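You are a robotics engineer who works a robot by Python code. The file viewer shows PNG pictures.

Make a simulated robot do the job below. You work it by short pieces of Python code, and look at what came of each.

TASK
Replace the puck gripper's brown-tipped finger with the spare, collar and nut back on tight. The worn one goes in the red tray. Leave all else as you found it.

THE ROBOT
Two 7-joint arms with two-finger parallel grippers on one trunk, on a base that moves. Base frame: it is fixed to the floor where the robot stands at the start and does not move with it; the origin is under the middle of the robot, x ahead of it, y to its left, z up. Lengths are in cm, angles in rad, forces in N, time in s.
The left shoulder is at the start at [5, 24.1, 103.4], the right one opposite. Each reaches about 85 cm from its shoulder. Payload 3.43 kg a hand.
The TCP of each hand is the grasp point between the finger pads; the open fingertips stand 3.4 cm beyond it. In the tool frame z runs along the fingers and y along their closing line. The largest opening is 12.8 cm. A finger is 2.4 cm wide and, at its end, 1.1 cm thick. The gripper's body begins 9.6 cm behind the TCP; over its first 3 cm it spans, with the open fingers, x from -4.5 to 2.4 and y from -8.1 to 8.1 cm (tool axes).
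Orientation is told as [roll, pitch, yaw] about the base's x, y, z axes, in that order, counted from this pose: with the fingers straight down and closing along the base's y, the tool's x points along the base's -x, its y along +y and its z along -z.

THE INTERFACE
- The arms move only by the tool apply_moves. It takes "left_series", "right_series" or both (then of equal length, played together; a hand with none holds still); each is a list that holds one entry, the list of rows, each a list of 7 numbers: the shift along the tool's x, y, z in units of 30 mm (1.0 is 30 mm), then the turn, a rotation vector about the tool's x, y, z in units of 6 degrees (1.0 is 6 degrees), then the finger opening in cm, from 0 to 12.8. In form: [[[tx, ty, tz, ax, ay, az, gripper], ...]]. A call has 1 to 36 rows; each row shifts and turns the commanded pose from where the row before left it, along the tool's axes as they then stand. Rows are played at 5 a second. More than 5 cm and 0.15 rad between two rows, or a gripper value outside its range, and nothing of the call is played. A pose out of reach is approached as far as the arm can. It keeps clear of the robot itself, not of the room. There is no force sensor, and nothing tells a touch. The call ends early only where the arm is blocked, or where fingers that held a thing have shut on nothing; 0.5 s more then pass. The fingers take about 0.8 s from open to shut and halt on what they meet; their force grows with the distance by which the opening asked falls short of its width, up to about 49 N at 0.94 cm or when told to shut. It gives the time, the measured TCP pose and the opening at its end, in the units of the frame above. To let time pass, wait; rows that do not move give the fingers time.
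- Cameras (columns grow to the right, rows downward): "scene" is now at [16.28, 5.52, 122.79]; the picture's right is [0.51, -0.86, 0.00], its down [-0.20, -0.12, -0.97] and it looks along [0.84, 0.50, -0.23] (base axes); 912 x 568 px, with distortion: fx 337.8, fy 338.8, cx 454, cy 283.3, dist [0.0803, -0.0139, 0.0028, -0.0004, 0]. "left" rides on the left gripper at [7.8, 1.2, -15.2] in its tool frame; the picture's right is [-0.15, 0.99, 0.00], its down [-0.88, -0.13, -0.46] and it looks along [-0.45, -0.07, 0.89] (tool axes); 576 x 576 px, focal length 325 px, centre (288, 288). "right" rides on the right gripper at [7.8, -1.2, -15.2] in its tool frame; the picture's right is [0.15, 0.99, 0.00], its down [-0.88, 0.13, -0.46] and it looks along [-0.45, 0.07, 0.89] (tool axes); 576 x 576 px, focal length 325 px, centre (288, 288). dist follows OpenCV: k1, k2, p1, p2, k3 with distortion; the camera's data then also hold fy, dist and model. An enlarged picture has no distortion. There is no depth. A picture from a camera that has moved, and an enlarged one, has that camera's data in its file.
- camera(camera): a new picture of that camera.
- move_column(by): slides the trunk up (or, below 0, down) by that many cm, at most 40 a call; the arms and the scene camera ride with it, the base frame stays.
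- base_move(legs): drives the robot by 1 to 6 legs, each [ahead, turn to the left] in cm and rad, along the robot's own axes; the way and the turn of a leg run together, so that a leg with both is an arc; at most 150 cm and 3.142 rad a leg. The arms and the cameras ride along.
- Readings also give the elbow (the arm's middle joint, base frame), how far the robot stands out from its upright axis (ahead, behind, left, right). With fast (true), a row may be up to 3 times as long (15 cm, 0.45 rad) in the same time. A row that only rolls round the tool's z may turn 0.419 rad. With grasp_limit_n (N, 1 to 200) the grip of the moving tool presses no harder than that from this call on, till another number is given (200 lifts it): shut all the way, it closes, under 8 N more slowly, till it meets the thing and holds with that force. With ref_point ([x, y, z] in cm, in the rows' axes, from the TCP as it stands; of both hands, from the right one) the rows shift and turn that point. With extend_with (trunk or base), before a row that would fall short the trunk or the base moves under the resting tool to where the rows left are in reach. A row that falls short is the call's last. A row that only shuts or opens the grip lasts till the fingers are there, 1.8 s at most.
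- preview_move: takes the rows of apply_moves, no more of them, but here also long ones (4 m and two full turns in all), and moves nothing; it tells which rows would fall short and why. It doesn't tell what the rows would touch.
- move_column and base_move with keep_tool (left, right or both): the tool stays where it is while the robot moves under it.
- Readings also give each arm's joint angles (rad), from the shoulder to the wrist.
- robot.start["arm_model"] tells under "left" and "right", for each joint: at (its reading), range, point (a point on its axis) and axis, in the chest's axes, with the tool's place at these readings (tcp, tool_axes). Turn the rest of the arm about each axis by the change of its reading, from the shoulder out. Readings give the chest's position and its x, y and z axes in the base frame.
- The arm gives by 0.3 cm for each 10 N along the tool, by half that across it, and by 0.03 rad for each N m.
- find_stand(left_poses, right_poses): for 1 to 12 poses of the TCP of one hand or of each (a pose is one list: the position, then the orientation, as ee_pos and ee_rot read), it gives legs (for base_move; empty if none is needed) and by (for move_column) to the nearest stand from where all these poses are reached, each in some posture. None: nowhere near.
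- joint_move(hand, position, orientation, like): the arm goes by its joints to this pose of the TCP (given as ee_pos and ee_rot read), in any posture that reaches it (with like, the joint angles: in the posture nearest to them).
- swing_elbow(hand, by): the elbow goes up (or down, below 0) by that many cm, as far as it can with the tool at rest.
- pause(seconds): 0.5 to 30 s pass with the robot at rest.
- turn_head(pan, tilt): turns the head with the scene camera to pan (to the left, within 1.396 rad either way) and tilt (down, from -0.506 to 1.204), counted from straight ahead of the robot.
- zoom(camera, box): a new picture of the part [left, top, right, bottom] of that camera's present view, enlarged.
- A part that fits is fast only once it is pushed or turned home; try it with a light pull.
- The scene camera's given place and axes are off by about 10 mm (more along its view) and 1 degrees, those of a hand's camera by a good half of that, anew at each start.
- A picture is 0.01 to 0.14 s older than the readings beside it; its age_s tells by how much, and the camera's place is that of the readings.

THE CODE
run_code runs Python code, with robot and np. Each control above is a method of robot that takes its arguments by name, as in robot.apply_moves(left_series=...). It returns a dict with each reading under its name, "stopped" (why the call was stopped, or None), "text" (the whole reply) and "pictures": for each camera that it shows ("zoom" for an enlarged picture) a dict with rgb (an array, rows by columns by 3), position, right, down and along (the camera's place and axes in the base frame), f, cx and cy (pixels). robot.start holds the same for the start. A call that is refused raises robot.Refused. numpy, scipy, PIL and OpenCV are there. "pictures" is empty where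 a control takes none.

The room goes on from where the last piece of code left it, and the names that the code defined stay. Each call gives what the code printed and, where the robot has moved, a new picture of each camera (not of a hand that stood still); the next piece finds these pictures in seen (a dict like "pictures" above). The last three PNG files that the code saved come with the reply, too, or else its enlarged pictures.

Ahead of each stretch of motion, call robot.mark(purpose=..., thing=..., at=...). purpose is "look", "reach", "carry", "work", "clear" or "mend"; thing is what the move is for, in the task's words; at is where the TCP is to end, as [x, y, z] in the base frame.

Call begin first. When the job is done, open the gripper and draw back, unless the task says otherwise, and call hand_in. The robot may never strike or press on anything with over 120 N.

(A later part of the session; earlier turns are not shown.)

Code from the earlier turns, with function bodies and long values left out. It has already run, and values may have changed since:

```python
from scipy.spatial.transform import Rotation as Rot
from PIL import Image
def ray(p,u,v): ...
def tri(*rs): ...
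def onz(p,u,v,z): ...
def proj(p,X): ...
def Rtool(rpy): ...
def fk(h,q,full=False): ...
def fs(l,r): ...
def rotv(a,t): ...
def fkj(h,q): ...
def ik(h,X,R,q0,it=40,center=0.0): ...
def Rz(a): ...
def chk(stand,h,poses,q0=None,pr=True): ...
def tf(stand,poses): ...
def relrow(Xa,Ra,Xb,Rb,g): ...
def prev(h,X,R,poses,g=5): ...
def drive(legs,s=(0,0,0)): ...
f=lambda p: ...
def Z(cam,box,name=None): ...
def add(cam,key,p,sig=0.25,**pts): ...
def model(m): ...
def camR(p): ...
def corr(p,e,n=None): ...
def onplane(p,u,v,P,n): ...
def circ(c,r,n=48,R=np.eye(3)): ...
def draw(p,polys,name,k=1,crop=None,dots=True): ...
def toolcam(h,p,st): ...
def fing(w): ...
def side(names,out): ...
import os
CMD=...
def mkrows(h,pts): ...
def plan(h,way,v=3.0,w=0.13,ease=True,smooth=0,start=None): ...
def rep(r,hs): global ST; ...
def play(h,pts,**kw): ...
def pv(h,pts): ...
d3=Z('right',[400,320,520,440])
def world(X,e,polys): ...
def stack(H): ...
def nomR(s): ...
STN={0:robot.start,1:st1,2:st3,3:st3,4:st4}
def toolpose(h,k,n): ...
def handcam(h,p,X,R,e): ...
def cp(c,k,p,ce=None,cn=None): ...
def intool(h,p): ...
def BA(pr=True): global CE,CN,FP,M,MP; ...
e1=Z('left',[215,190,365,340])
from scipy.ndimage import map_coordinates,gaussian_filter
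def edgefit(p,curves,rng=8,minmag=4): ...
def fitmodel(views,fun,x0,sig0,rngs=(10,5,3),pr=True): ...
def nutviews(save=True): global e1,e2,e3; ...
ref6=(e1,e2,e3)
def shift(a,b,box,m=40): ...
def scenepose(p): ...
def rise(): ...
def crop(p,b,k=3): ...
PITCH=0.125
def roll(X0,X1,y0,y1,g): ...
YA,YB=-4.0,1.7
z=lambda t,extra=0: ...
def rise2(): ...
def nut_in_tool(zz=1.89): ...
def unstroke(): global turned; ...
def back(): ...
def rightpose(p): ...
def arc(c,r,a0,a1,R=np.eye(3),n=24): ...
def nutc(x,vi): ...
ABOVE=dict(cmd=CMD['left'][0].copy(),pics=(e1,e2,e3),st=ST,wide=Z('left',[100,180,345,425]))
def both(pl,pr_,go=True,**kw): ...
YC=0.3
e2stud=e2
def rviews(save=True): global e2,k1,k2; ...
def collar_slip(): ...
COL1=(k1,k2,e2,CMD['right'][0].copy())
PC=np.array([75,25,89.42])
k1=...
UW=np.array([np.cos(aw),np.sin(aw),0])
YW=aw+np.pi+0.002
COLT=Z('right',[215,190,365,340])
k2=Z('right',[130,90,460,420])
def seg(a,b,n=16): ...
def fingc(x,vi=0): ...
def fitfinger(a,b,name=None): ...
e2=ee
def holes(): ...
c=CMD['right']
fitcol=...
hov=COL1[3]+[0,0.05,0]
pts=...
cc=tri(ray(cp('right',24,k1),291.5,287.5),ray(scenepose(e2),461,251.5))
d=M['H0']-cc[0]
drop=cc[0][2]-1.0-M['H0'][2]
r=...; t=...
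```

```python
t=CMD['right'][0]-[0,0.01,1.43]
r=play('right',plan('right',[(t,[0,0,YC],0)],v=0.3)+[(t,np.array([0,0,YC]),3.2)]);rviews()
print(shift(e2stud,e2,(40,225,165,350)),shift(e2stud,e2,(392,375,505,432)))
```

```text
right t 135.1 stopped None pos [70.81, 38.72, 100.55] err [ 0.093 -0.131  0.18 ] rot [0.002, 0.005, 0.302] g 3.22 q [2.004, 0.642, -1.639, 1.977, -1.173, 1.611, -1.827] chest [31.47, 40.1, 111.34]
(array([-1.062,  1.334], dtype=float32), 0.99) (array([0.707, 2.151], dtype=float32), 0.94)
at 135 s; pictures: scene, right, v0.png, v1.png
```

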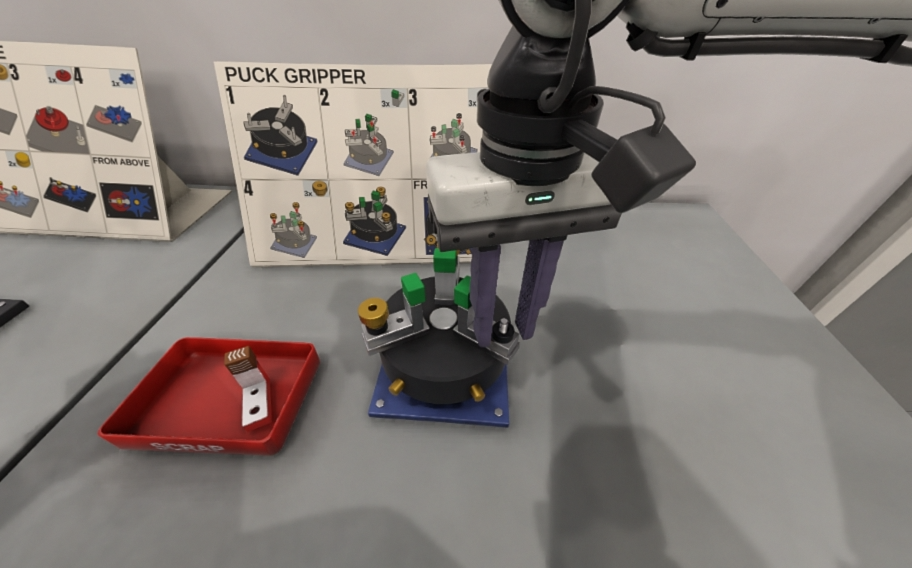

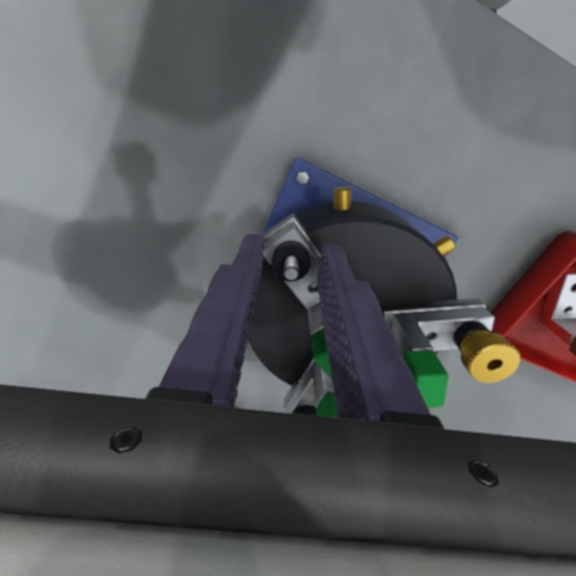

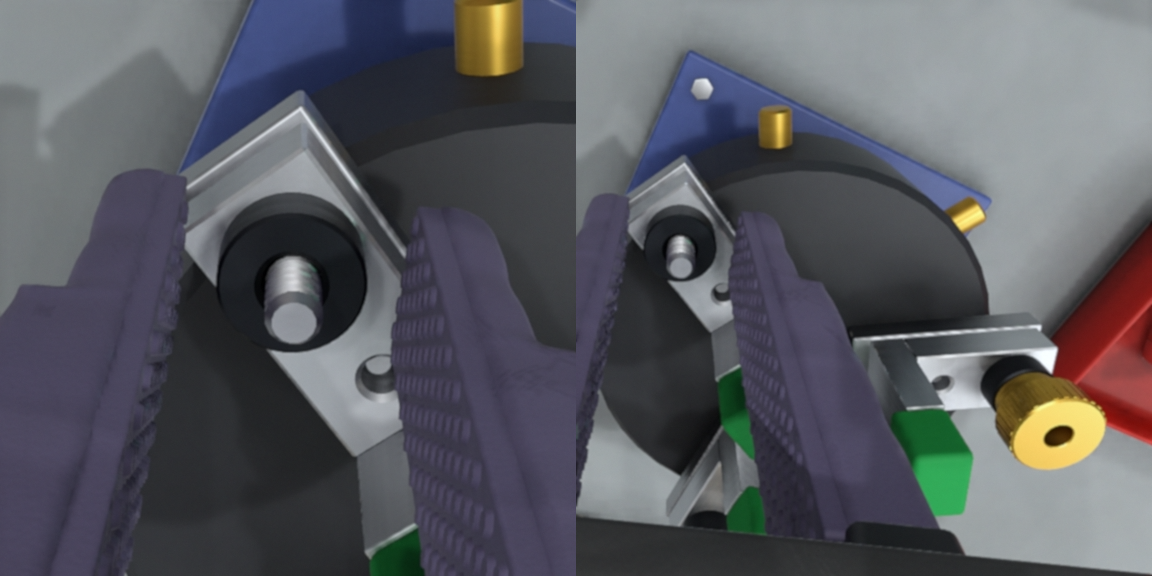

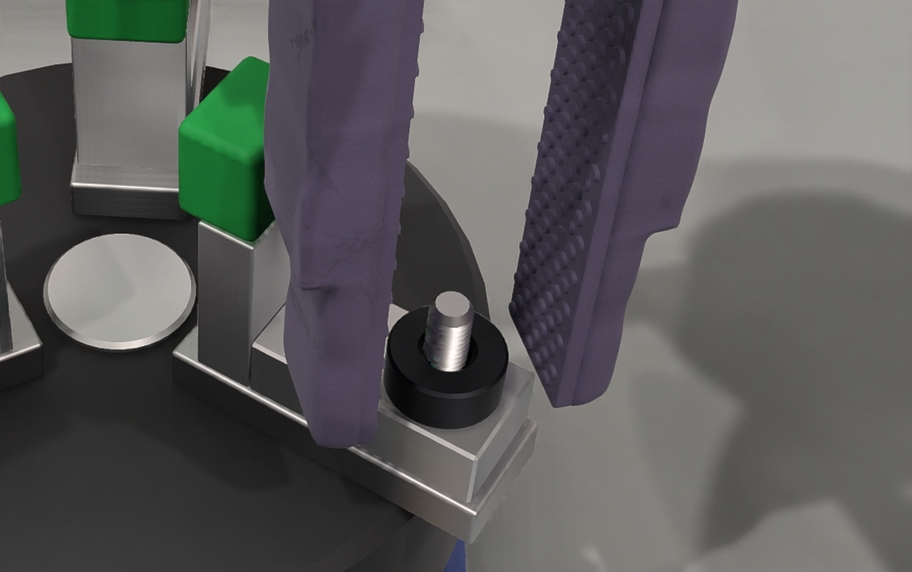

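```python
c=CMD['right'];WR=np.array([70.93,15.08,109.85])
pr_=plan('right',[(c[0]+[0,0,4],[0,0,YC],3.2),(c[0]+[0,-3,6.5],[0,0,YC],3.6),(WR,[0,0,0.7],3.6)],v=3,smooth=1)
A=ABOVE['cmd']+[0,0,0.1]
pl=plan('left',[([66,62,111],[0,0,1.9],0),(A+[-0.5,1,6.5],[0,0,1.7],0),(A+[0,0,3],[0,0,1.7],0),(A+[0,0,1],[0,0,1.7],0)],v=3.5,smooth=1)+[(A+[0,0,d],np.array([0,0,1.7]),0.0) for d in (.35,0)]
pr_+= [pr_[-1]]*(len(pl)-len(pr_))
print(np.array([np.r_[a[0],b[0]] for a,b in zip(pl,pr_)]))
robot.mark(purpose='carry',thing='nut',at=list(map(float,A)))
r=both(pl,pr_)
if r:
    STN[25]=r;nutviews();h4=Z('left',[100,180,345,425]);Image.fromarray(np.hstack([ABOVE['wide']['rgb'],h4['rgb']])).save('v2.png');print(rise2(),nut_in_tool())
```

```text
[[ 57.659  87.024 108.22   70.717  38.787 102.146]
 [ 58.581  84.258 108.527  70.717  38.104 104.354]
 [ 59.634  81.097 108.878  70.723  36.253 106.158]
 [ 60.688  77.936 109.229  70.741  33.629 107.098]
 [ 61.742  74.775 109.581  70.769  30.807 107.594]
 [ 62.795  71.614 109.932  70.798  27.948 108.004]
 [ 63.849  68.453 110.283  70.828  25.088 108.414]
 [ 64.903  65.292 110.634  70.857  22.229 108.824]
 [ 65.858  62.101 110.871  70.886  19.369 109.235]
 [ 66.611  58.849 110.874  70.912  16.867 109.594]
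 [ 67.256  55.564 110.752  70.93   15.08  109.85 ]
 [ 67.898  52.278 110.625  70.93   15.08  109.85 ]
 [ 68.54   48.992 110.499  70.93   15.08  109.85 ]
 [ 69.181  45.706 110.372  70.93   15.08  109.85 ]
 [ 69.814  42.535 110.097  70.93   15.08  109.85 ]
 [ 70.38   40.094 108.904  70.93   15.08  109.85 ]
 [ 70.737  38.976 106.701  70.93   15.08  109.85 ]
 [ 70.84   38.77  104.643  70.93   15.08  109.85 ]
 [ 70.84   38.77  103.993  70.93   15.08  109.85 ]
 [ 70.84   38.77  103.643  70.93   15.08  109.85 ]]
every row is in reach
left t 139.4 stopped None pos [70.82, 38.85, 103.55] err [-0.02   0.08  -0.093] rot [-0.003, 0.001, 1.7] g 2.66 q [2.246, -0.188, -1.836, 1.283, 2.323, -1.438, 2.742] chest [31.48, 40.1, 111.28]
right t 139.4 stopped None pos [70.91, 15.04, 109.86] err [-0.02 -0.04  0.01] rot [0.003, -0.002, 0.698] g 3.63 q [2.562, 1.285, -1.895, 2.014, -1.026, 2.011, -2.747] chest [31.48, 40.1, 111.28]
(1.806, array([39.176, 66.409], dtype=float32), 0.99) (array([0.031, 0.001, 1.89 ]), 0.9)
at 139 s; pictures: scene, right, left, v0.png, v1.png, v2.png
```

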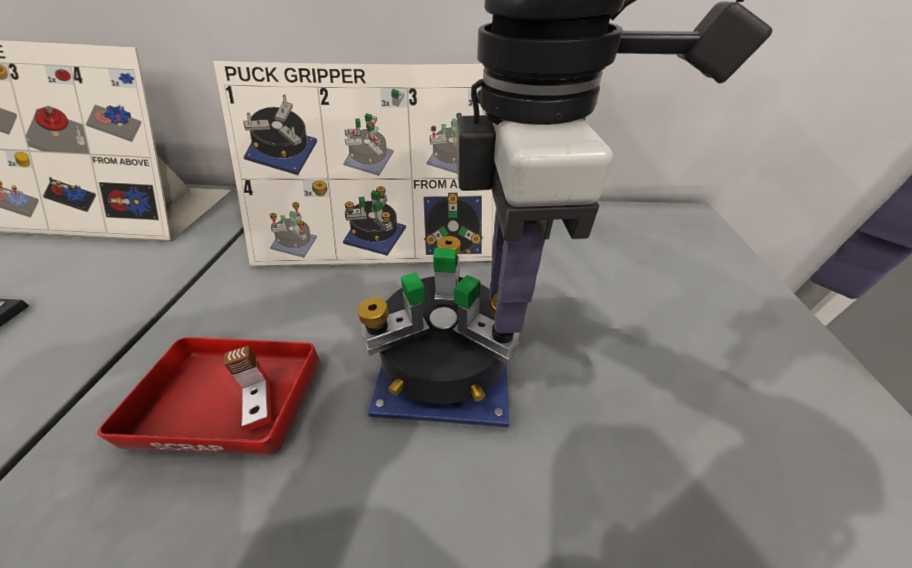

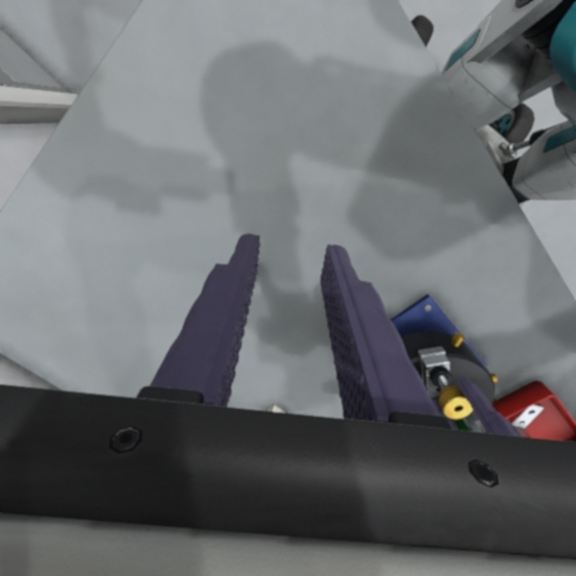

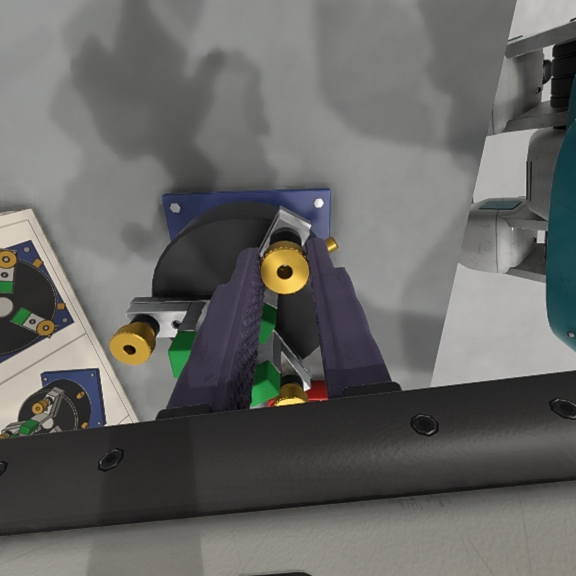

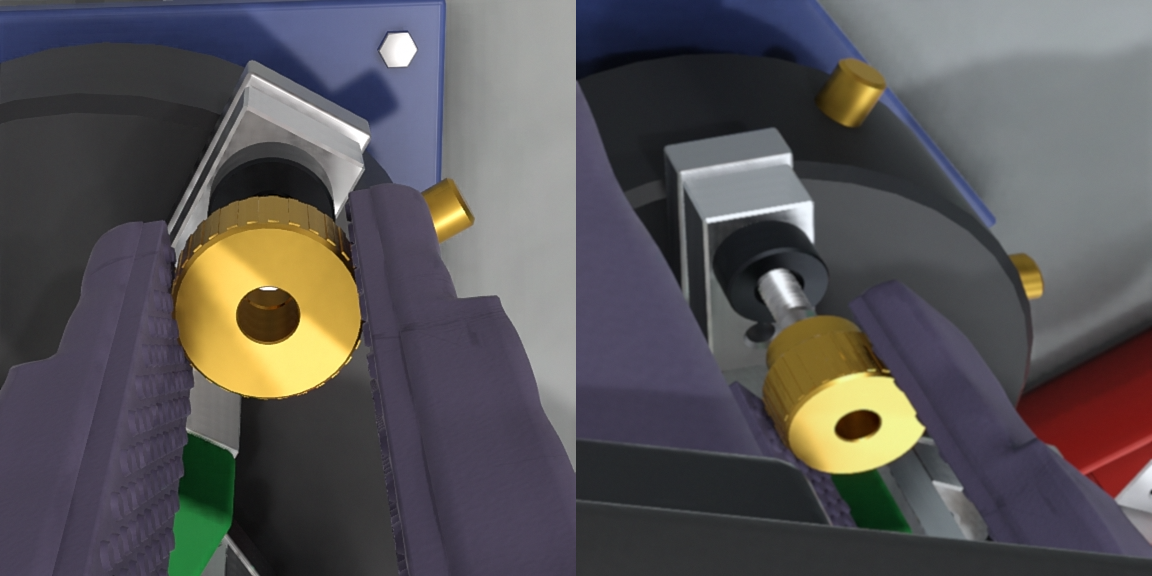

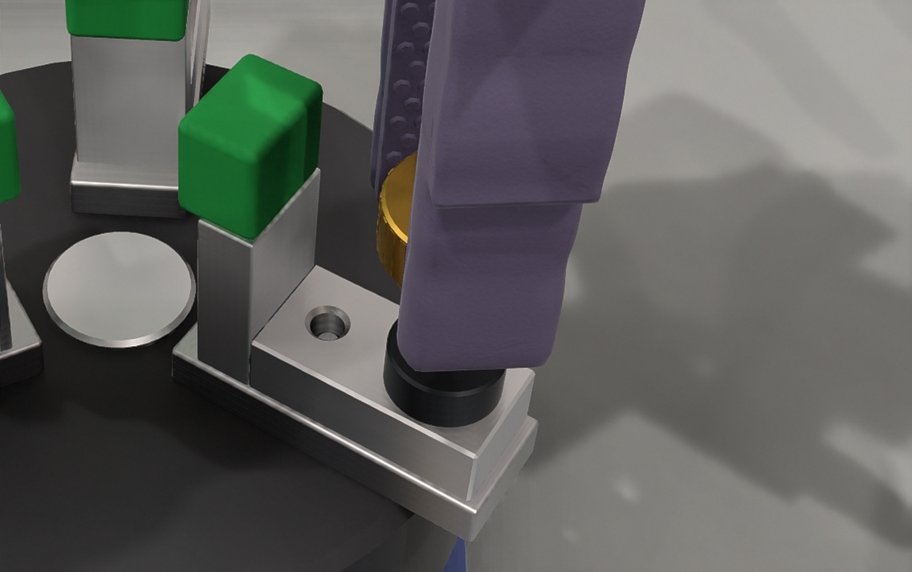

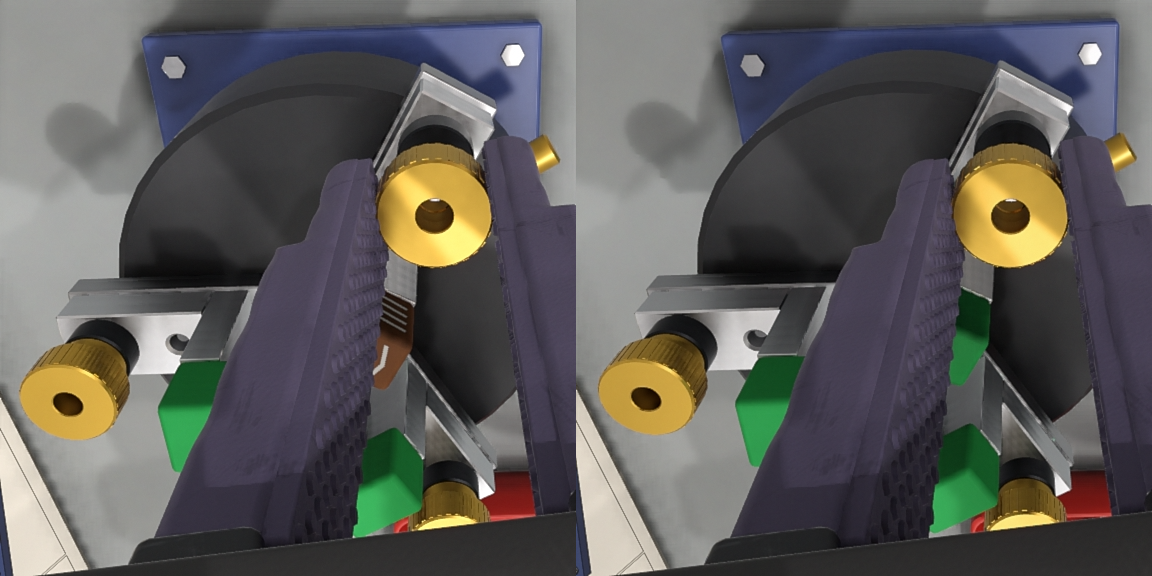

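```python
add('left',25,h4,BFR=(1090.5-576,53.5),BBR=(752.5-576,65.5),N2=(646.5-576,399),D2=(757.5-576,339.5));add('left',25,e1,BFR=(397.5,49.5))
BA(False);SREF=cp('scene',5,ref6[1]);RREF=cp('right',5,d3)
h1=Z('left',[250,232,320,302]);h2=Z('right',[420,362,480,422]);h3=Z('scene',[480,285,535,345])
V=[cp('left',25,h1),rightpose(h2),scenepose(h3)]
X,Rt=toolpose('left',25,CN[('left',25)]);x0=X+Rt@[0.03,0,1.9];print(X,x0)
x=fitmodel(V,nutc,np.r_[x0,0,0],[1,1,1,.003,.003],rngs=(14,7,4));print(x,M['N0'])
for i in range(3):draw(V[i],nutc(x,i)+[circ(M['T0'],.3)],f't{i}.png')
side(['t0.png','t1.png'],'v0.png');os.rename('t2.png','v1.png');os.remove('t0.png');os.remove('t1.png')
```

```text
[ 70.842  38.864 103.563] [ 70.851  38.832 101.663]
n [93, 117, 24] med 1.39
[ 70.83   38.904 101.532   0.004  -0.005] [70.823 38.801 99.865]
at 139 s; pictures: v1.png, v0.png
```

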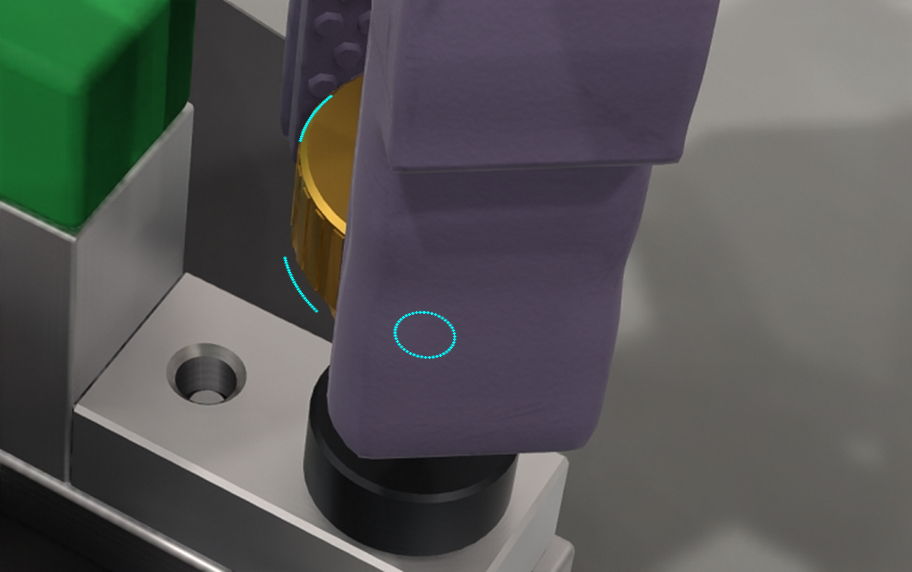

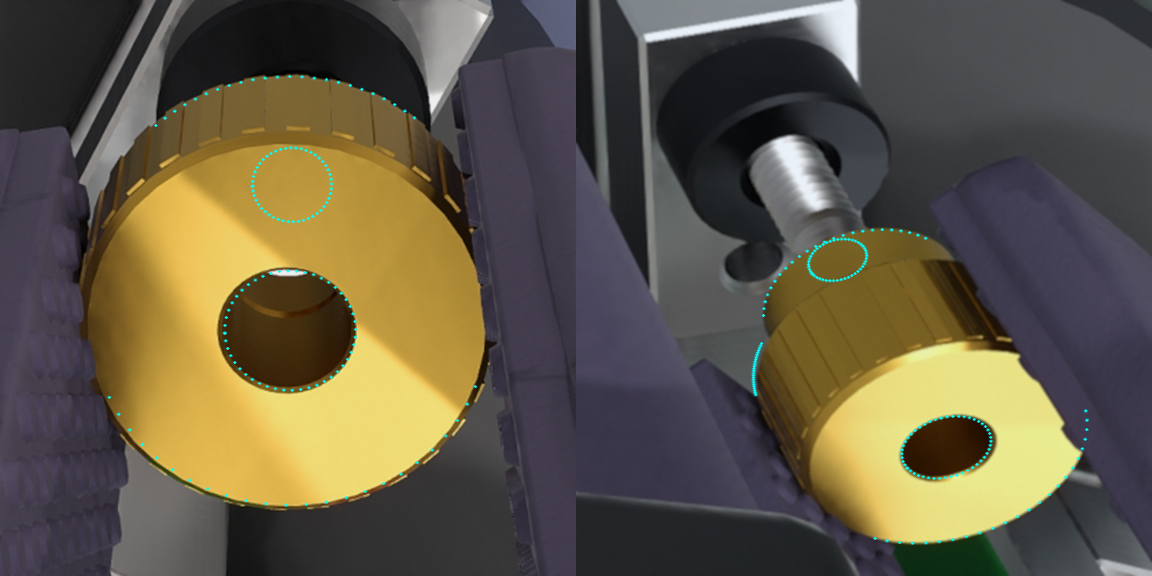

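```python
GN=np.array([70.83,38.73,0.0])
robot.mark(purpose='carry',thing='nut',at=[70.83,38.73,102.33])
r=play('left',plan('left',[(GN+[0,0,103.4],[0,0,1.7],0),(GN+[0,0,102.33],[0,0,1.7],0)],v=0.17));nutviews();print(rise2(),nut_in_tool())
```

```text
left t 141.5 stopped None pos [70.73, 38.75, 102.27] err [-0.1   0.02 -0.06] rot [-0.003, 0.001, 1.7] g 2.66 q [2.229, -0.188, -1.847, 1.302, 2.309, -1.414, 2.752] chest [31.47, 40.1, 111.28]
(0.463, array([10.999, 16.456], dtype=float32), 0.99) (array([0.038, 0.001, 1.89 ]), 0.88)
at 142 s; pictures: scene, left, v0.png, v1.png
```

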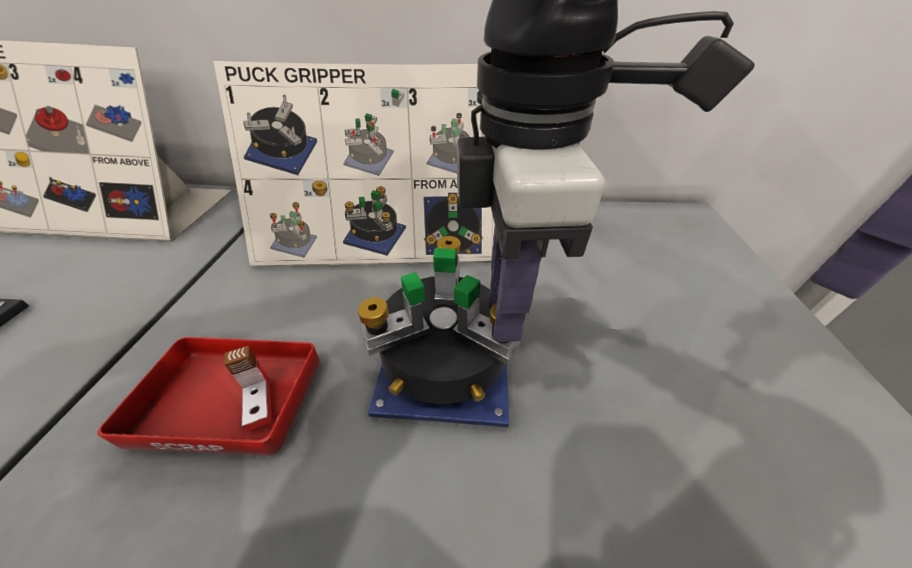

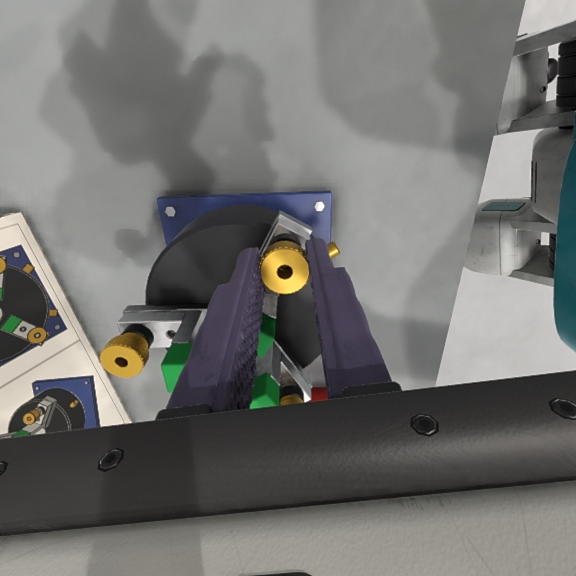

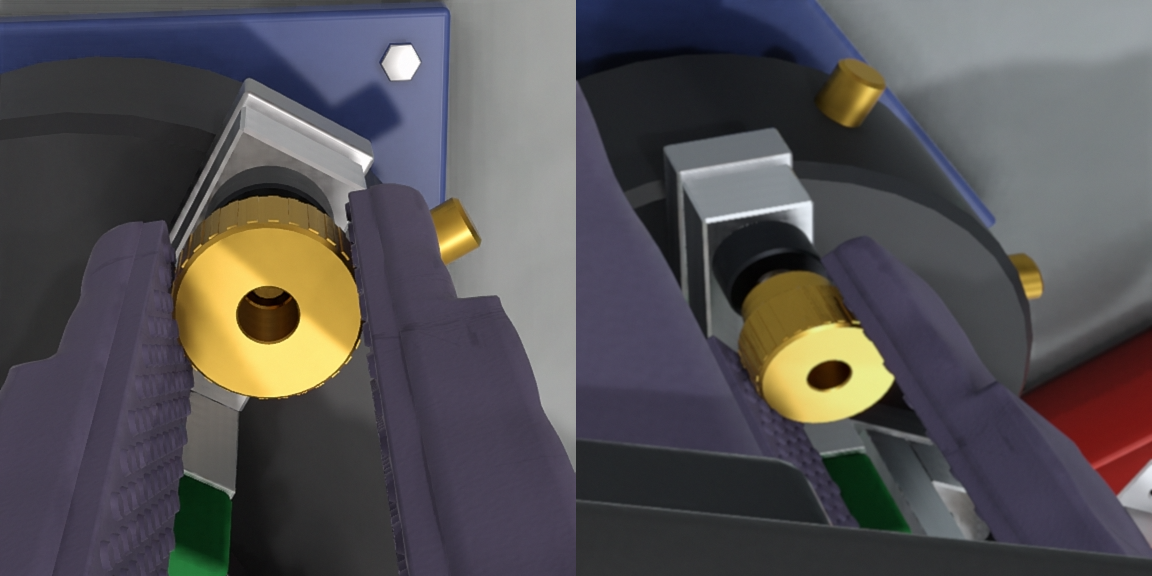

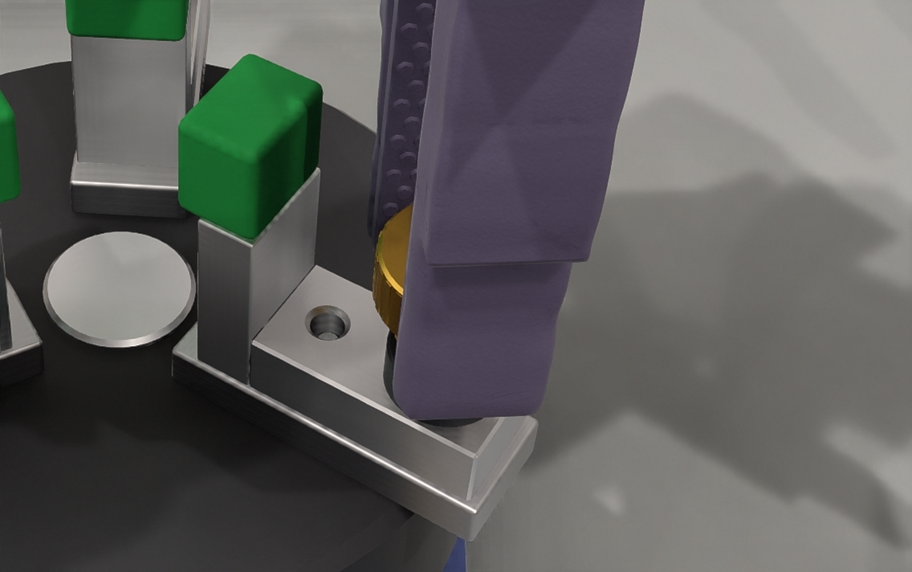

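```python
GN=np.array([70.85,38.74,0.0]);zc=lambda rs:GN+[0,0,101.85+rs]
tin=0.0
p1=plan('left',[(zc(0.49-0.12),[0,0,0.7],0)],w=0.147)
pts=p1+roll(zc(0.49-0.14),zc(0.49-0.17),0.7,YA,0.0);pts+=[(pts[-1][0],pts[-1][1],3.3)]
robot.mark(purpose='work',thing='nut',at=list(map(float,pts[-1][0])))
if pv('left',pts):
    r=play('left',pts);tin+=1.7-YA;nutviews();print(0.49-tin/2/np.pi*PITCH,rise(),rise2(),nut_in_tool())
```

```text
22 every row is in reach
left t 146.4 stopped None pos [70.78, 38.65, 102.01] err [-0.07 -0.09 -0.16] rot [0.0, 0.001, 2.28] g 3.32 q [1.827, -0.171, -1.382, 1.307, 1.78, -1.77, -2.763] chest [31.45, 40.0, 111.3]
0.3766021030470246 (np.float64(0.387), array([  1.746, -15.18 ], dtype=float32), 0.84) (0.353, array([ 8.002, 12.785], dtype=float32), 0.74) (array([-0.013, -0.04 ,  1.89 ]), 0.77)
at 146 s; pictures: scene, left, v0.png, v1.png
```

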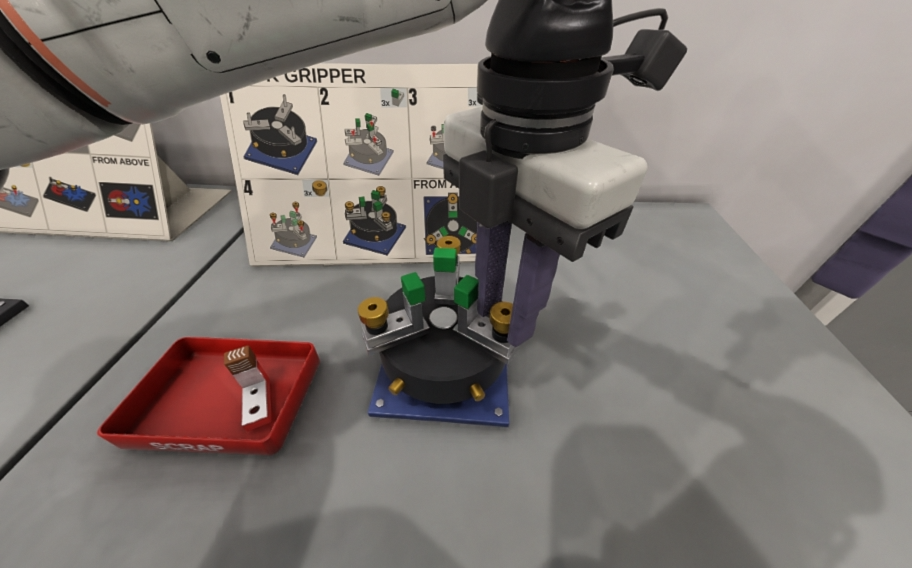

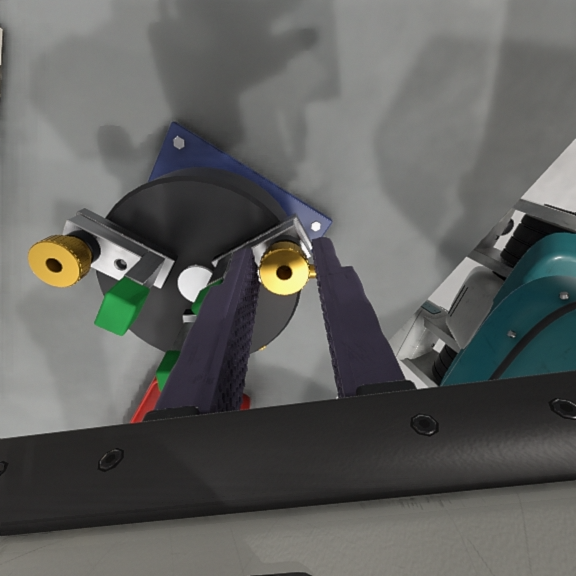

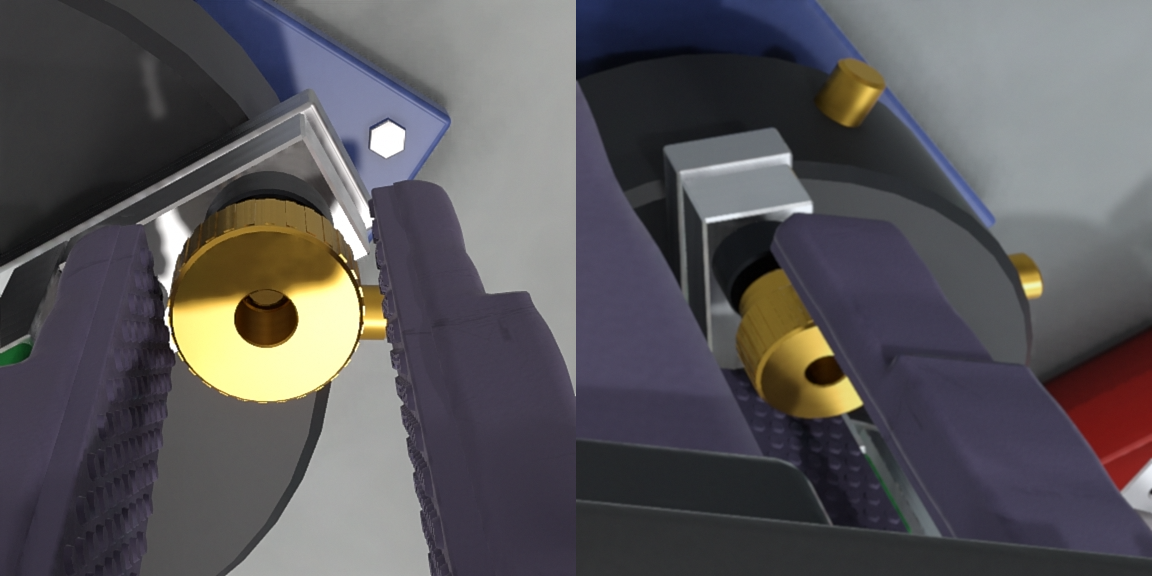

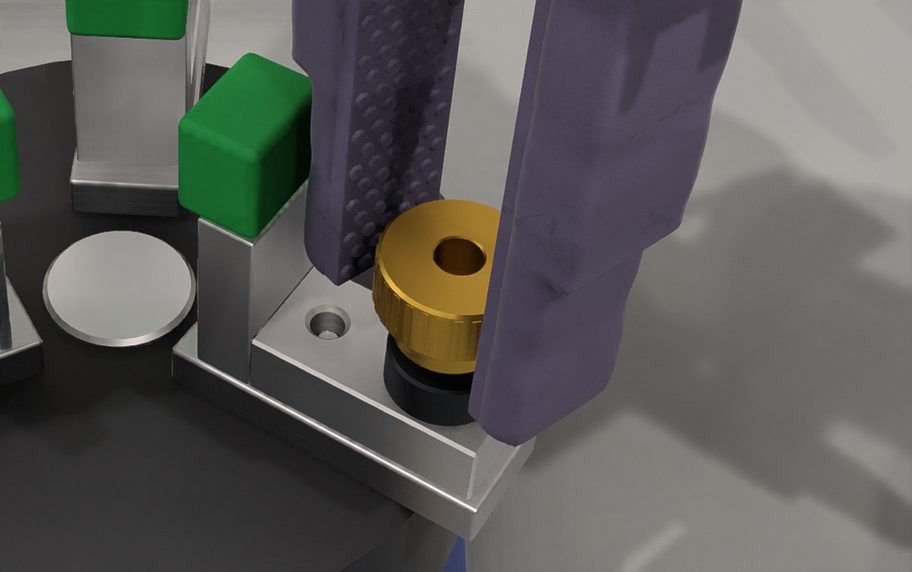

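```python
GN=np.array([70.87,38.75,0.0]);rs=0.387
def wind():
    robot.mark(purpose='work',thing='nut',at=list(map(float,zc(rs))))
    c=CMD['left'];return play('left',roll(zc(rs),zc(rs),c[1][2],YB,3.3))
for k in range(3):
    r=wind()
    if r['stopped']:break
    c=CMD['left'];nr=rs-(YB-YA)/2/np.pi*PITCH
    pts=[(c[0],c[1],0.0)]+roll(zc(rs-0.08),zc(nr),YB,YA,0.0);pts+=[(pts[-1][0],pts[-1][1],3.3)]
    robot.mark(purpose='work',thing='nut',at=list(map(float,pts[-1][0])))
    r=play('left',pts);tin+=YB-YA;nutviews();m=rise();print(nr,m,nut_in_tool());rs=nr
    if r['stopped'] or abs(m[0]-nr)>0.04:break
```

```text
left t 150.1 stopped None pos [70.81, 38.71, 102.2] err [-0.06  -0.04  -0.037] rot [-0.001, -0.003, 1.704] g 3.32 q [2.311, -0.222, -1.951, 1.3, 2.438, -1.349, 2.69] chest [31.29, 40.05, 111.35]
left t 154.6 stopped None pos [70.91, 38.67, 102.0] err [ 0.04  -0.08  -0.124] rot [0.0, -0.001, 2.285] g 3.31 q [1.819, -0.176, -1.375, 1.3, 1.772, -1.78, -2.763] chest [31.39, 39.98, 111.31]
0.2736021030470246 (np.float64(0.264), array([  0.669, -10.351], dtype=float32), 0.82) (array([-0.017, -0.008,  1.89 ]), 0.82)
left t 158.3 stopped None pos [70.92, 38.65, 101.96] err [ 0.05  -0.1   -0.164] rot [0.003, -0.004, 1.705] g 3.31 q [2.283, -0.215, -1.922, 1.297, 2.398, -1.368, 2.71] chest [31.39, 39.96, 111.34]
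left t 162.6 stopped None pos [70.88, 38.72, 101.86] err [ 0.01 -0.03 -0.15] rot [-0.001, -0.001, 2.283] g 3.32 q [1.803, -0.178, -1.361, 1.304, 1.752, -1.789, -2.761] chest [31.39, 39.98, 111.34]
0.16020420609404917 (np.float64(0.149), array([ 0.055, -5.834], dtype=float32), 0.81) (array([-0.034,  0.009,  1.89 ]), 0.84)
left t 166.3 stopped None pos [70.88, 38.72, 101.88] err [ 0.01 -0.03 -0.13] rot [0.003, 0.001, 1.701] g 3.32 q [2.278, -0.209, -1.918, 1.304, 2.391, -1.365, 2.709] chest [31.4, 39.97, 111.35]
left t 170.6 stopped None pos [70.87, 38.74, 101.84] err [ 0.    -0.01  -0.057] rot [0.002, -0.003, 2.283] g 3.27 q [1.798, -0.178, -1.358, 1.304, 1.747, -1.794, -2.759] chest [31.39, 39.98, 111.29]
0.04680630914107374 (np.float64(0.05), array([-0.394, -1.945], dtype=float32), 0.79) (array([-0.016,  0.007,  1.89 ]), 0.83)
at 171 s; pictures: scene, v0.png, v1.png
```

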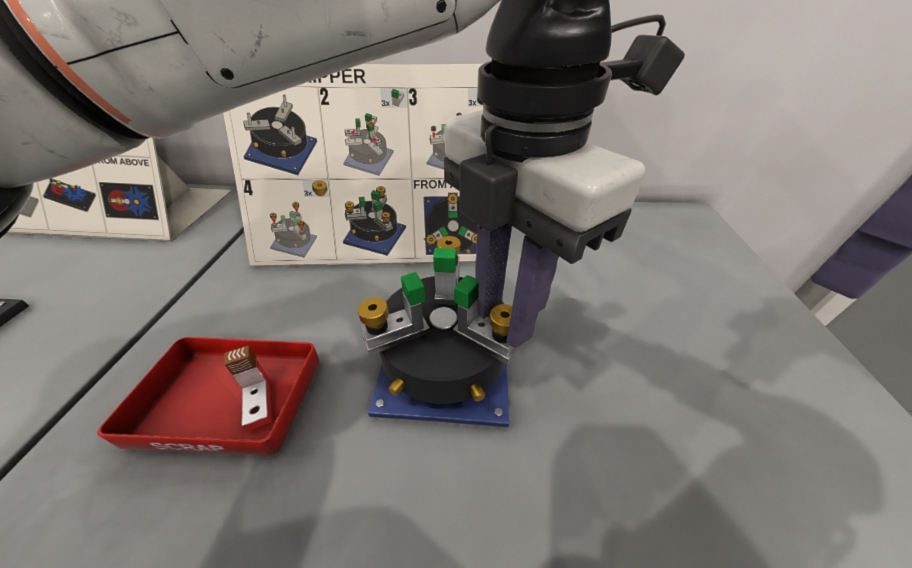

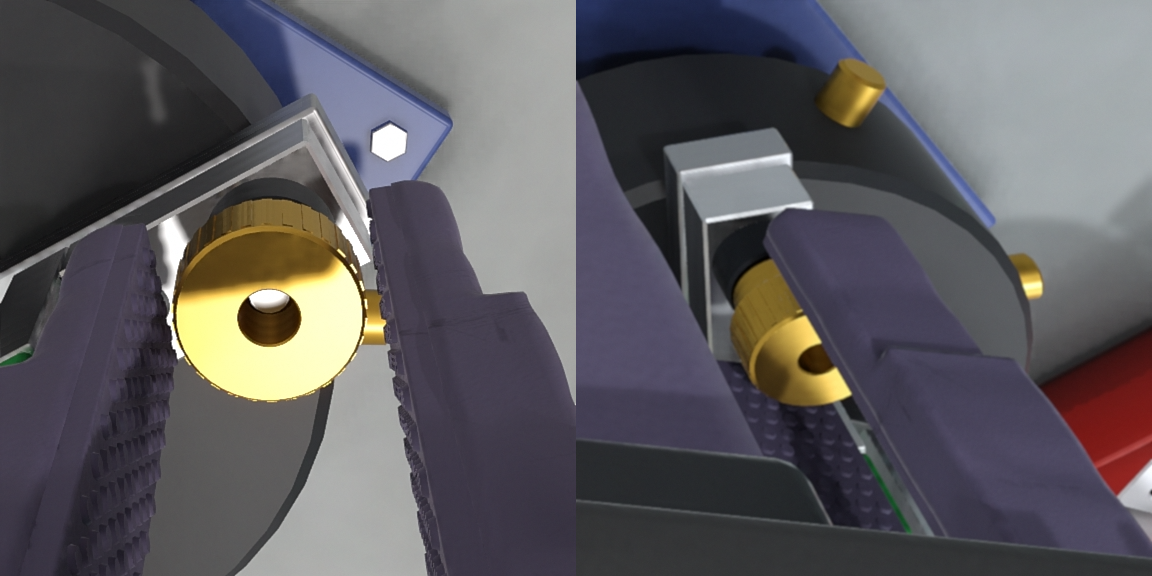

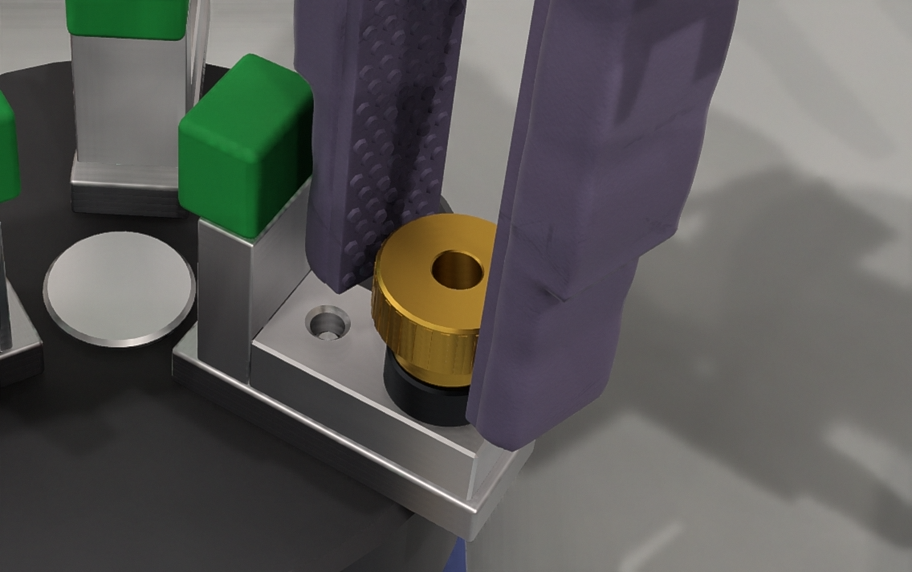

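```python
robot.mark(purpose='work',thing='nut',at=list(map(float,zc(rs))))
c=CMD['left'];pts=roll(zc(rs),zc(rs),c[1][2],0.3,3.3);pts+=[(pts[-1][0],pts[-1][1],0.0)]
r=play('left',pts)
KN=[]
def knurl():
    p=Z('left',[250,235,320,305]);v=intool('left',p);nutviews(False);T,_=nut_in_tool()
    an=np.radians(np.linspace(-50,50,601));im=p['rgb'].astype(float);rows=[]
    for d in np.linspace(-0.1,1.2,60):
        uv=proj(v,T+np.c_[1.41*np.cos(an),1.41*np.sin(an),0*an+d]);rows.append(np.array([map_coordinates(im[...,k],[uv[:,1]-.5,uv[:,0]-.5],order=1) for k in range(3)]).T)
    KN.append((CMD['left'][1][2],np.array(rows).astype(np.uint8)))
    Image.fromarray(np.vstack([k[1] for k in KN])).resize((1202,120*len(KN))).save('v2.png')
knurl()
r=play('left',plan('left',[(zc(0.0),[0,0,-1.75],0)],w=0.147));knurl()
r=play('left',plan('left',[(zc(-0.02),[0,0,-2.27],0)],w=0.11,ease=False));knurl();nutviews();print(rise(),rise2())
```

```text
left t 174.1 stopped None pos [70.82, 38.73, 101.79] err [-0.05  -0.02  -0.107] rot [0.001, -0.002, 0.298] g 2.63 q [2.091, -0.166, -1.702, 1.312, 2.121, -1.508, 1.438] chest [31.31, 40.07, 111.44]
left t 177.9 stopped None pos [70.85, 38.77, 101.68] err [-0.02  0.02 -0.17] rot [0.002, -0.001, -1.751] g 2.63 q [1.911, -0.157, -1.494, 1.314, 1.892, -1.672, -0.538] chest [31.35, 40.09, 111.33]
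left t 179.3 stopped None pos [70.87, 38.77, 101.67] err [ 0.    0.02 -0.16] rot [0.002, -0.002, -2.261] g 2.63 q [1.881, -0.161, -1.459, 1.312, 1.855, -1.702, -1.038] chest [31.36, 40.09, 111.3]
(np.float64(-0.411), array([-43.043,  16.13 ], dtype=float32), 0.38) (-0.035, array([ 0.575, -2.067], dtype=float32), 0.97)
at 179 s; pictures: scene, left, v2.png, v0.png, v1.png
```

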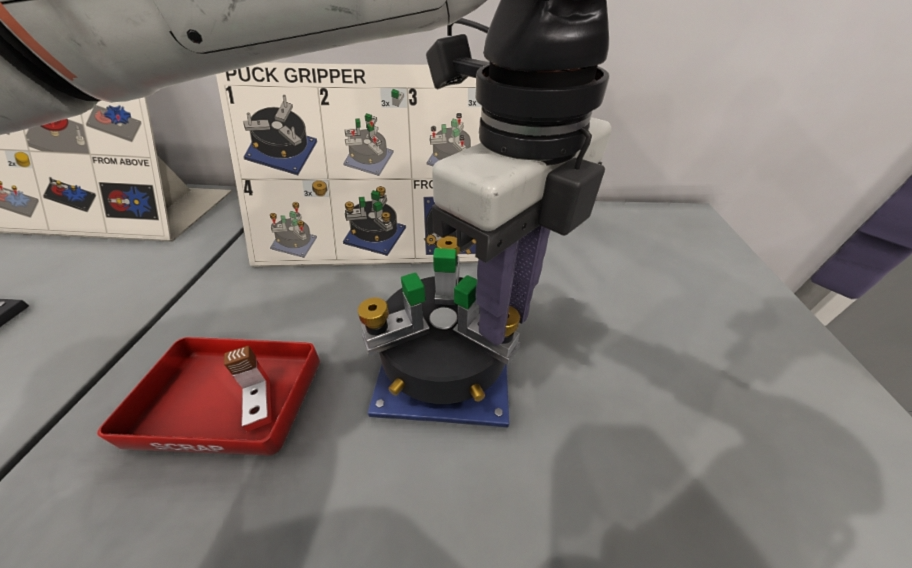

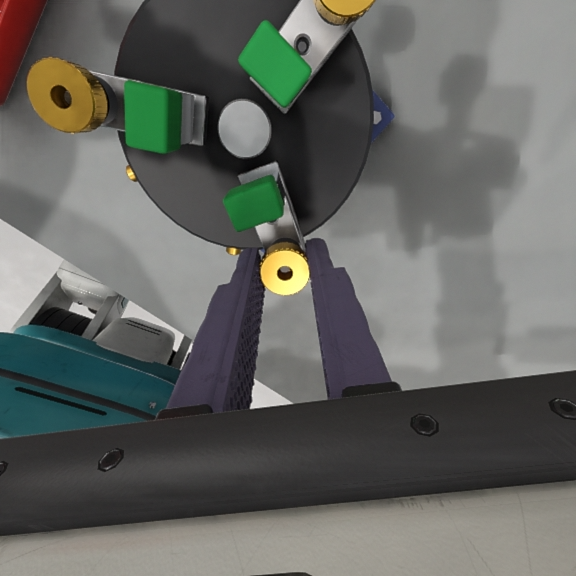

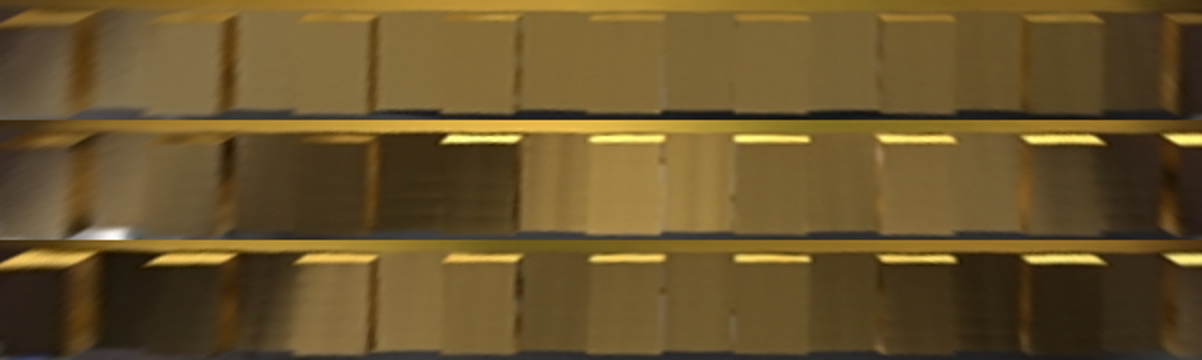

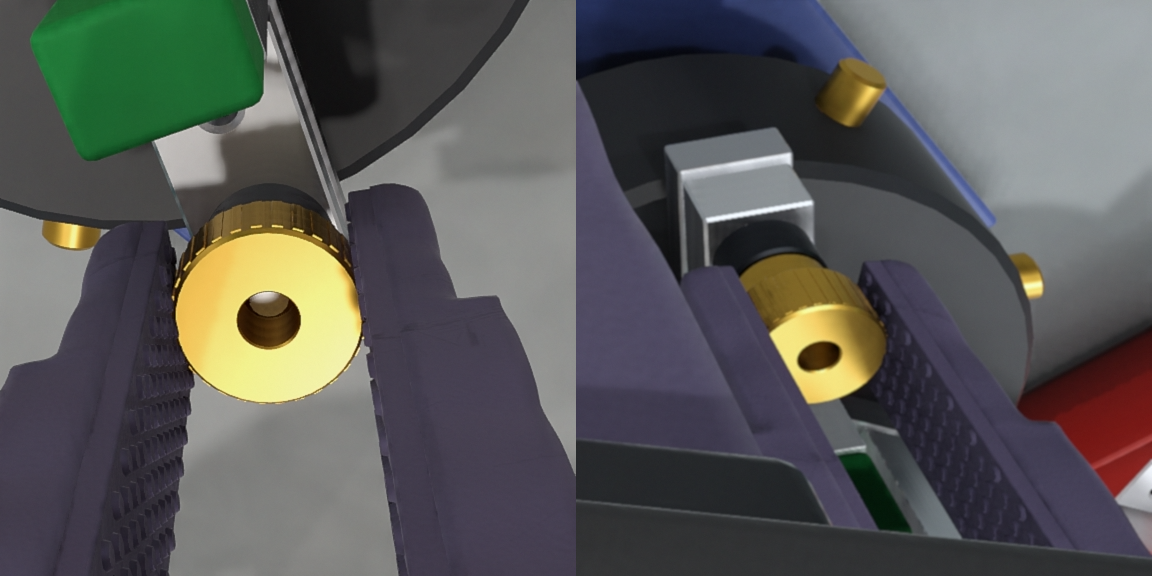

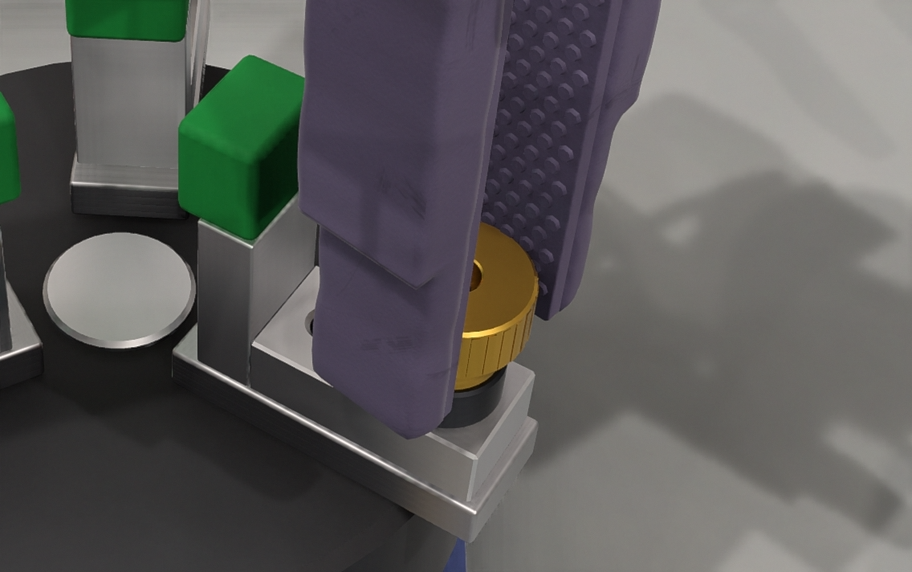

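```python
r=play('left',plan('left',[(zc(-0.02),[0,0,-2.57],0)],w=0.08,ease=False));knurl();nutviews();print(rise(),rise2())
```

```text
left t 180.8 stopped None pos [71.02, 38.81, 101.66] err [ 0.15  0.06 -0.17] rot [-0.001, -0.004, -2.553] g 2.64 q [1.874, -0.164, -1.452, 1.306, 1.848, -1.712, -1.33] chest [31.38, 40.09, 111.32]
(np.float64(-0.023), array([0.035, 0.914], dtype=float32), 0.78) (0.143, array([-59.952,  41.656], dtype=float32), 0.54)
at 181 s; pictures: scene, left, v2.png, v0.png, v1.png
```

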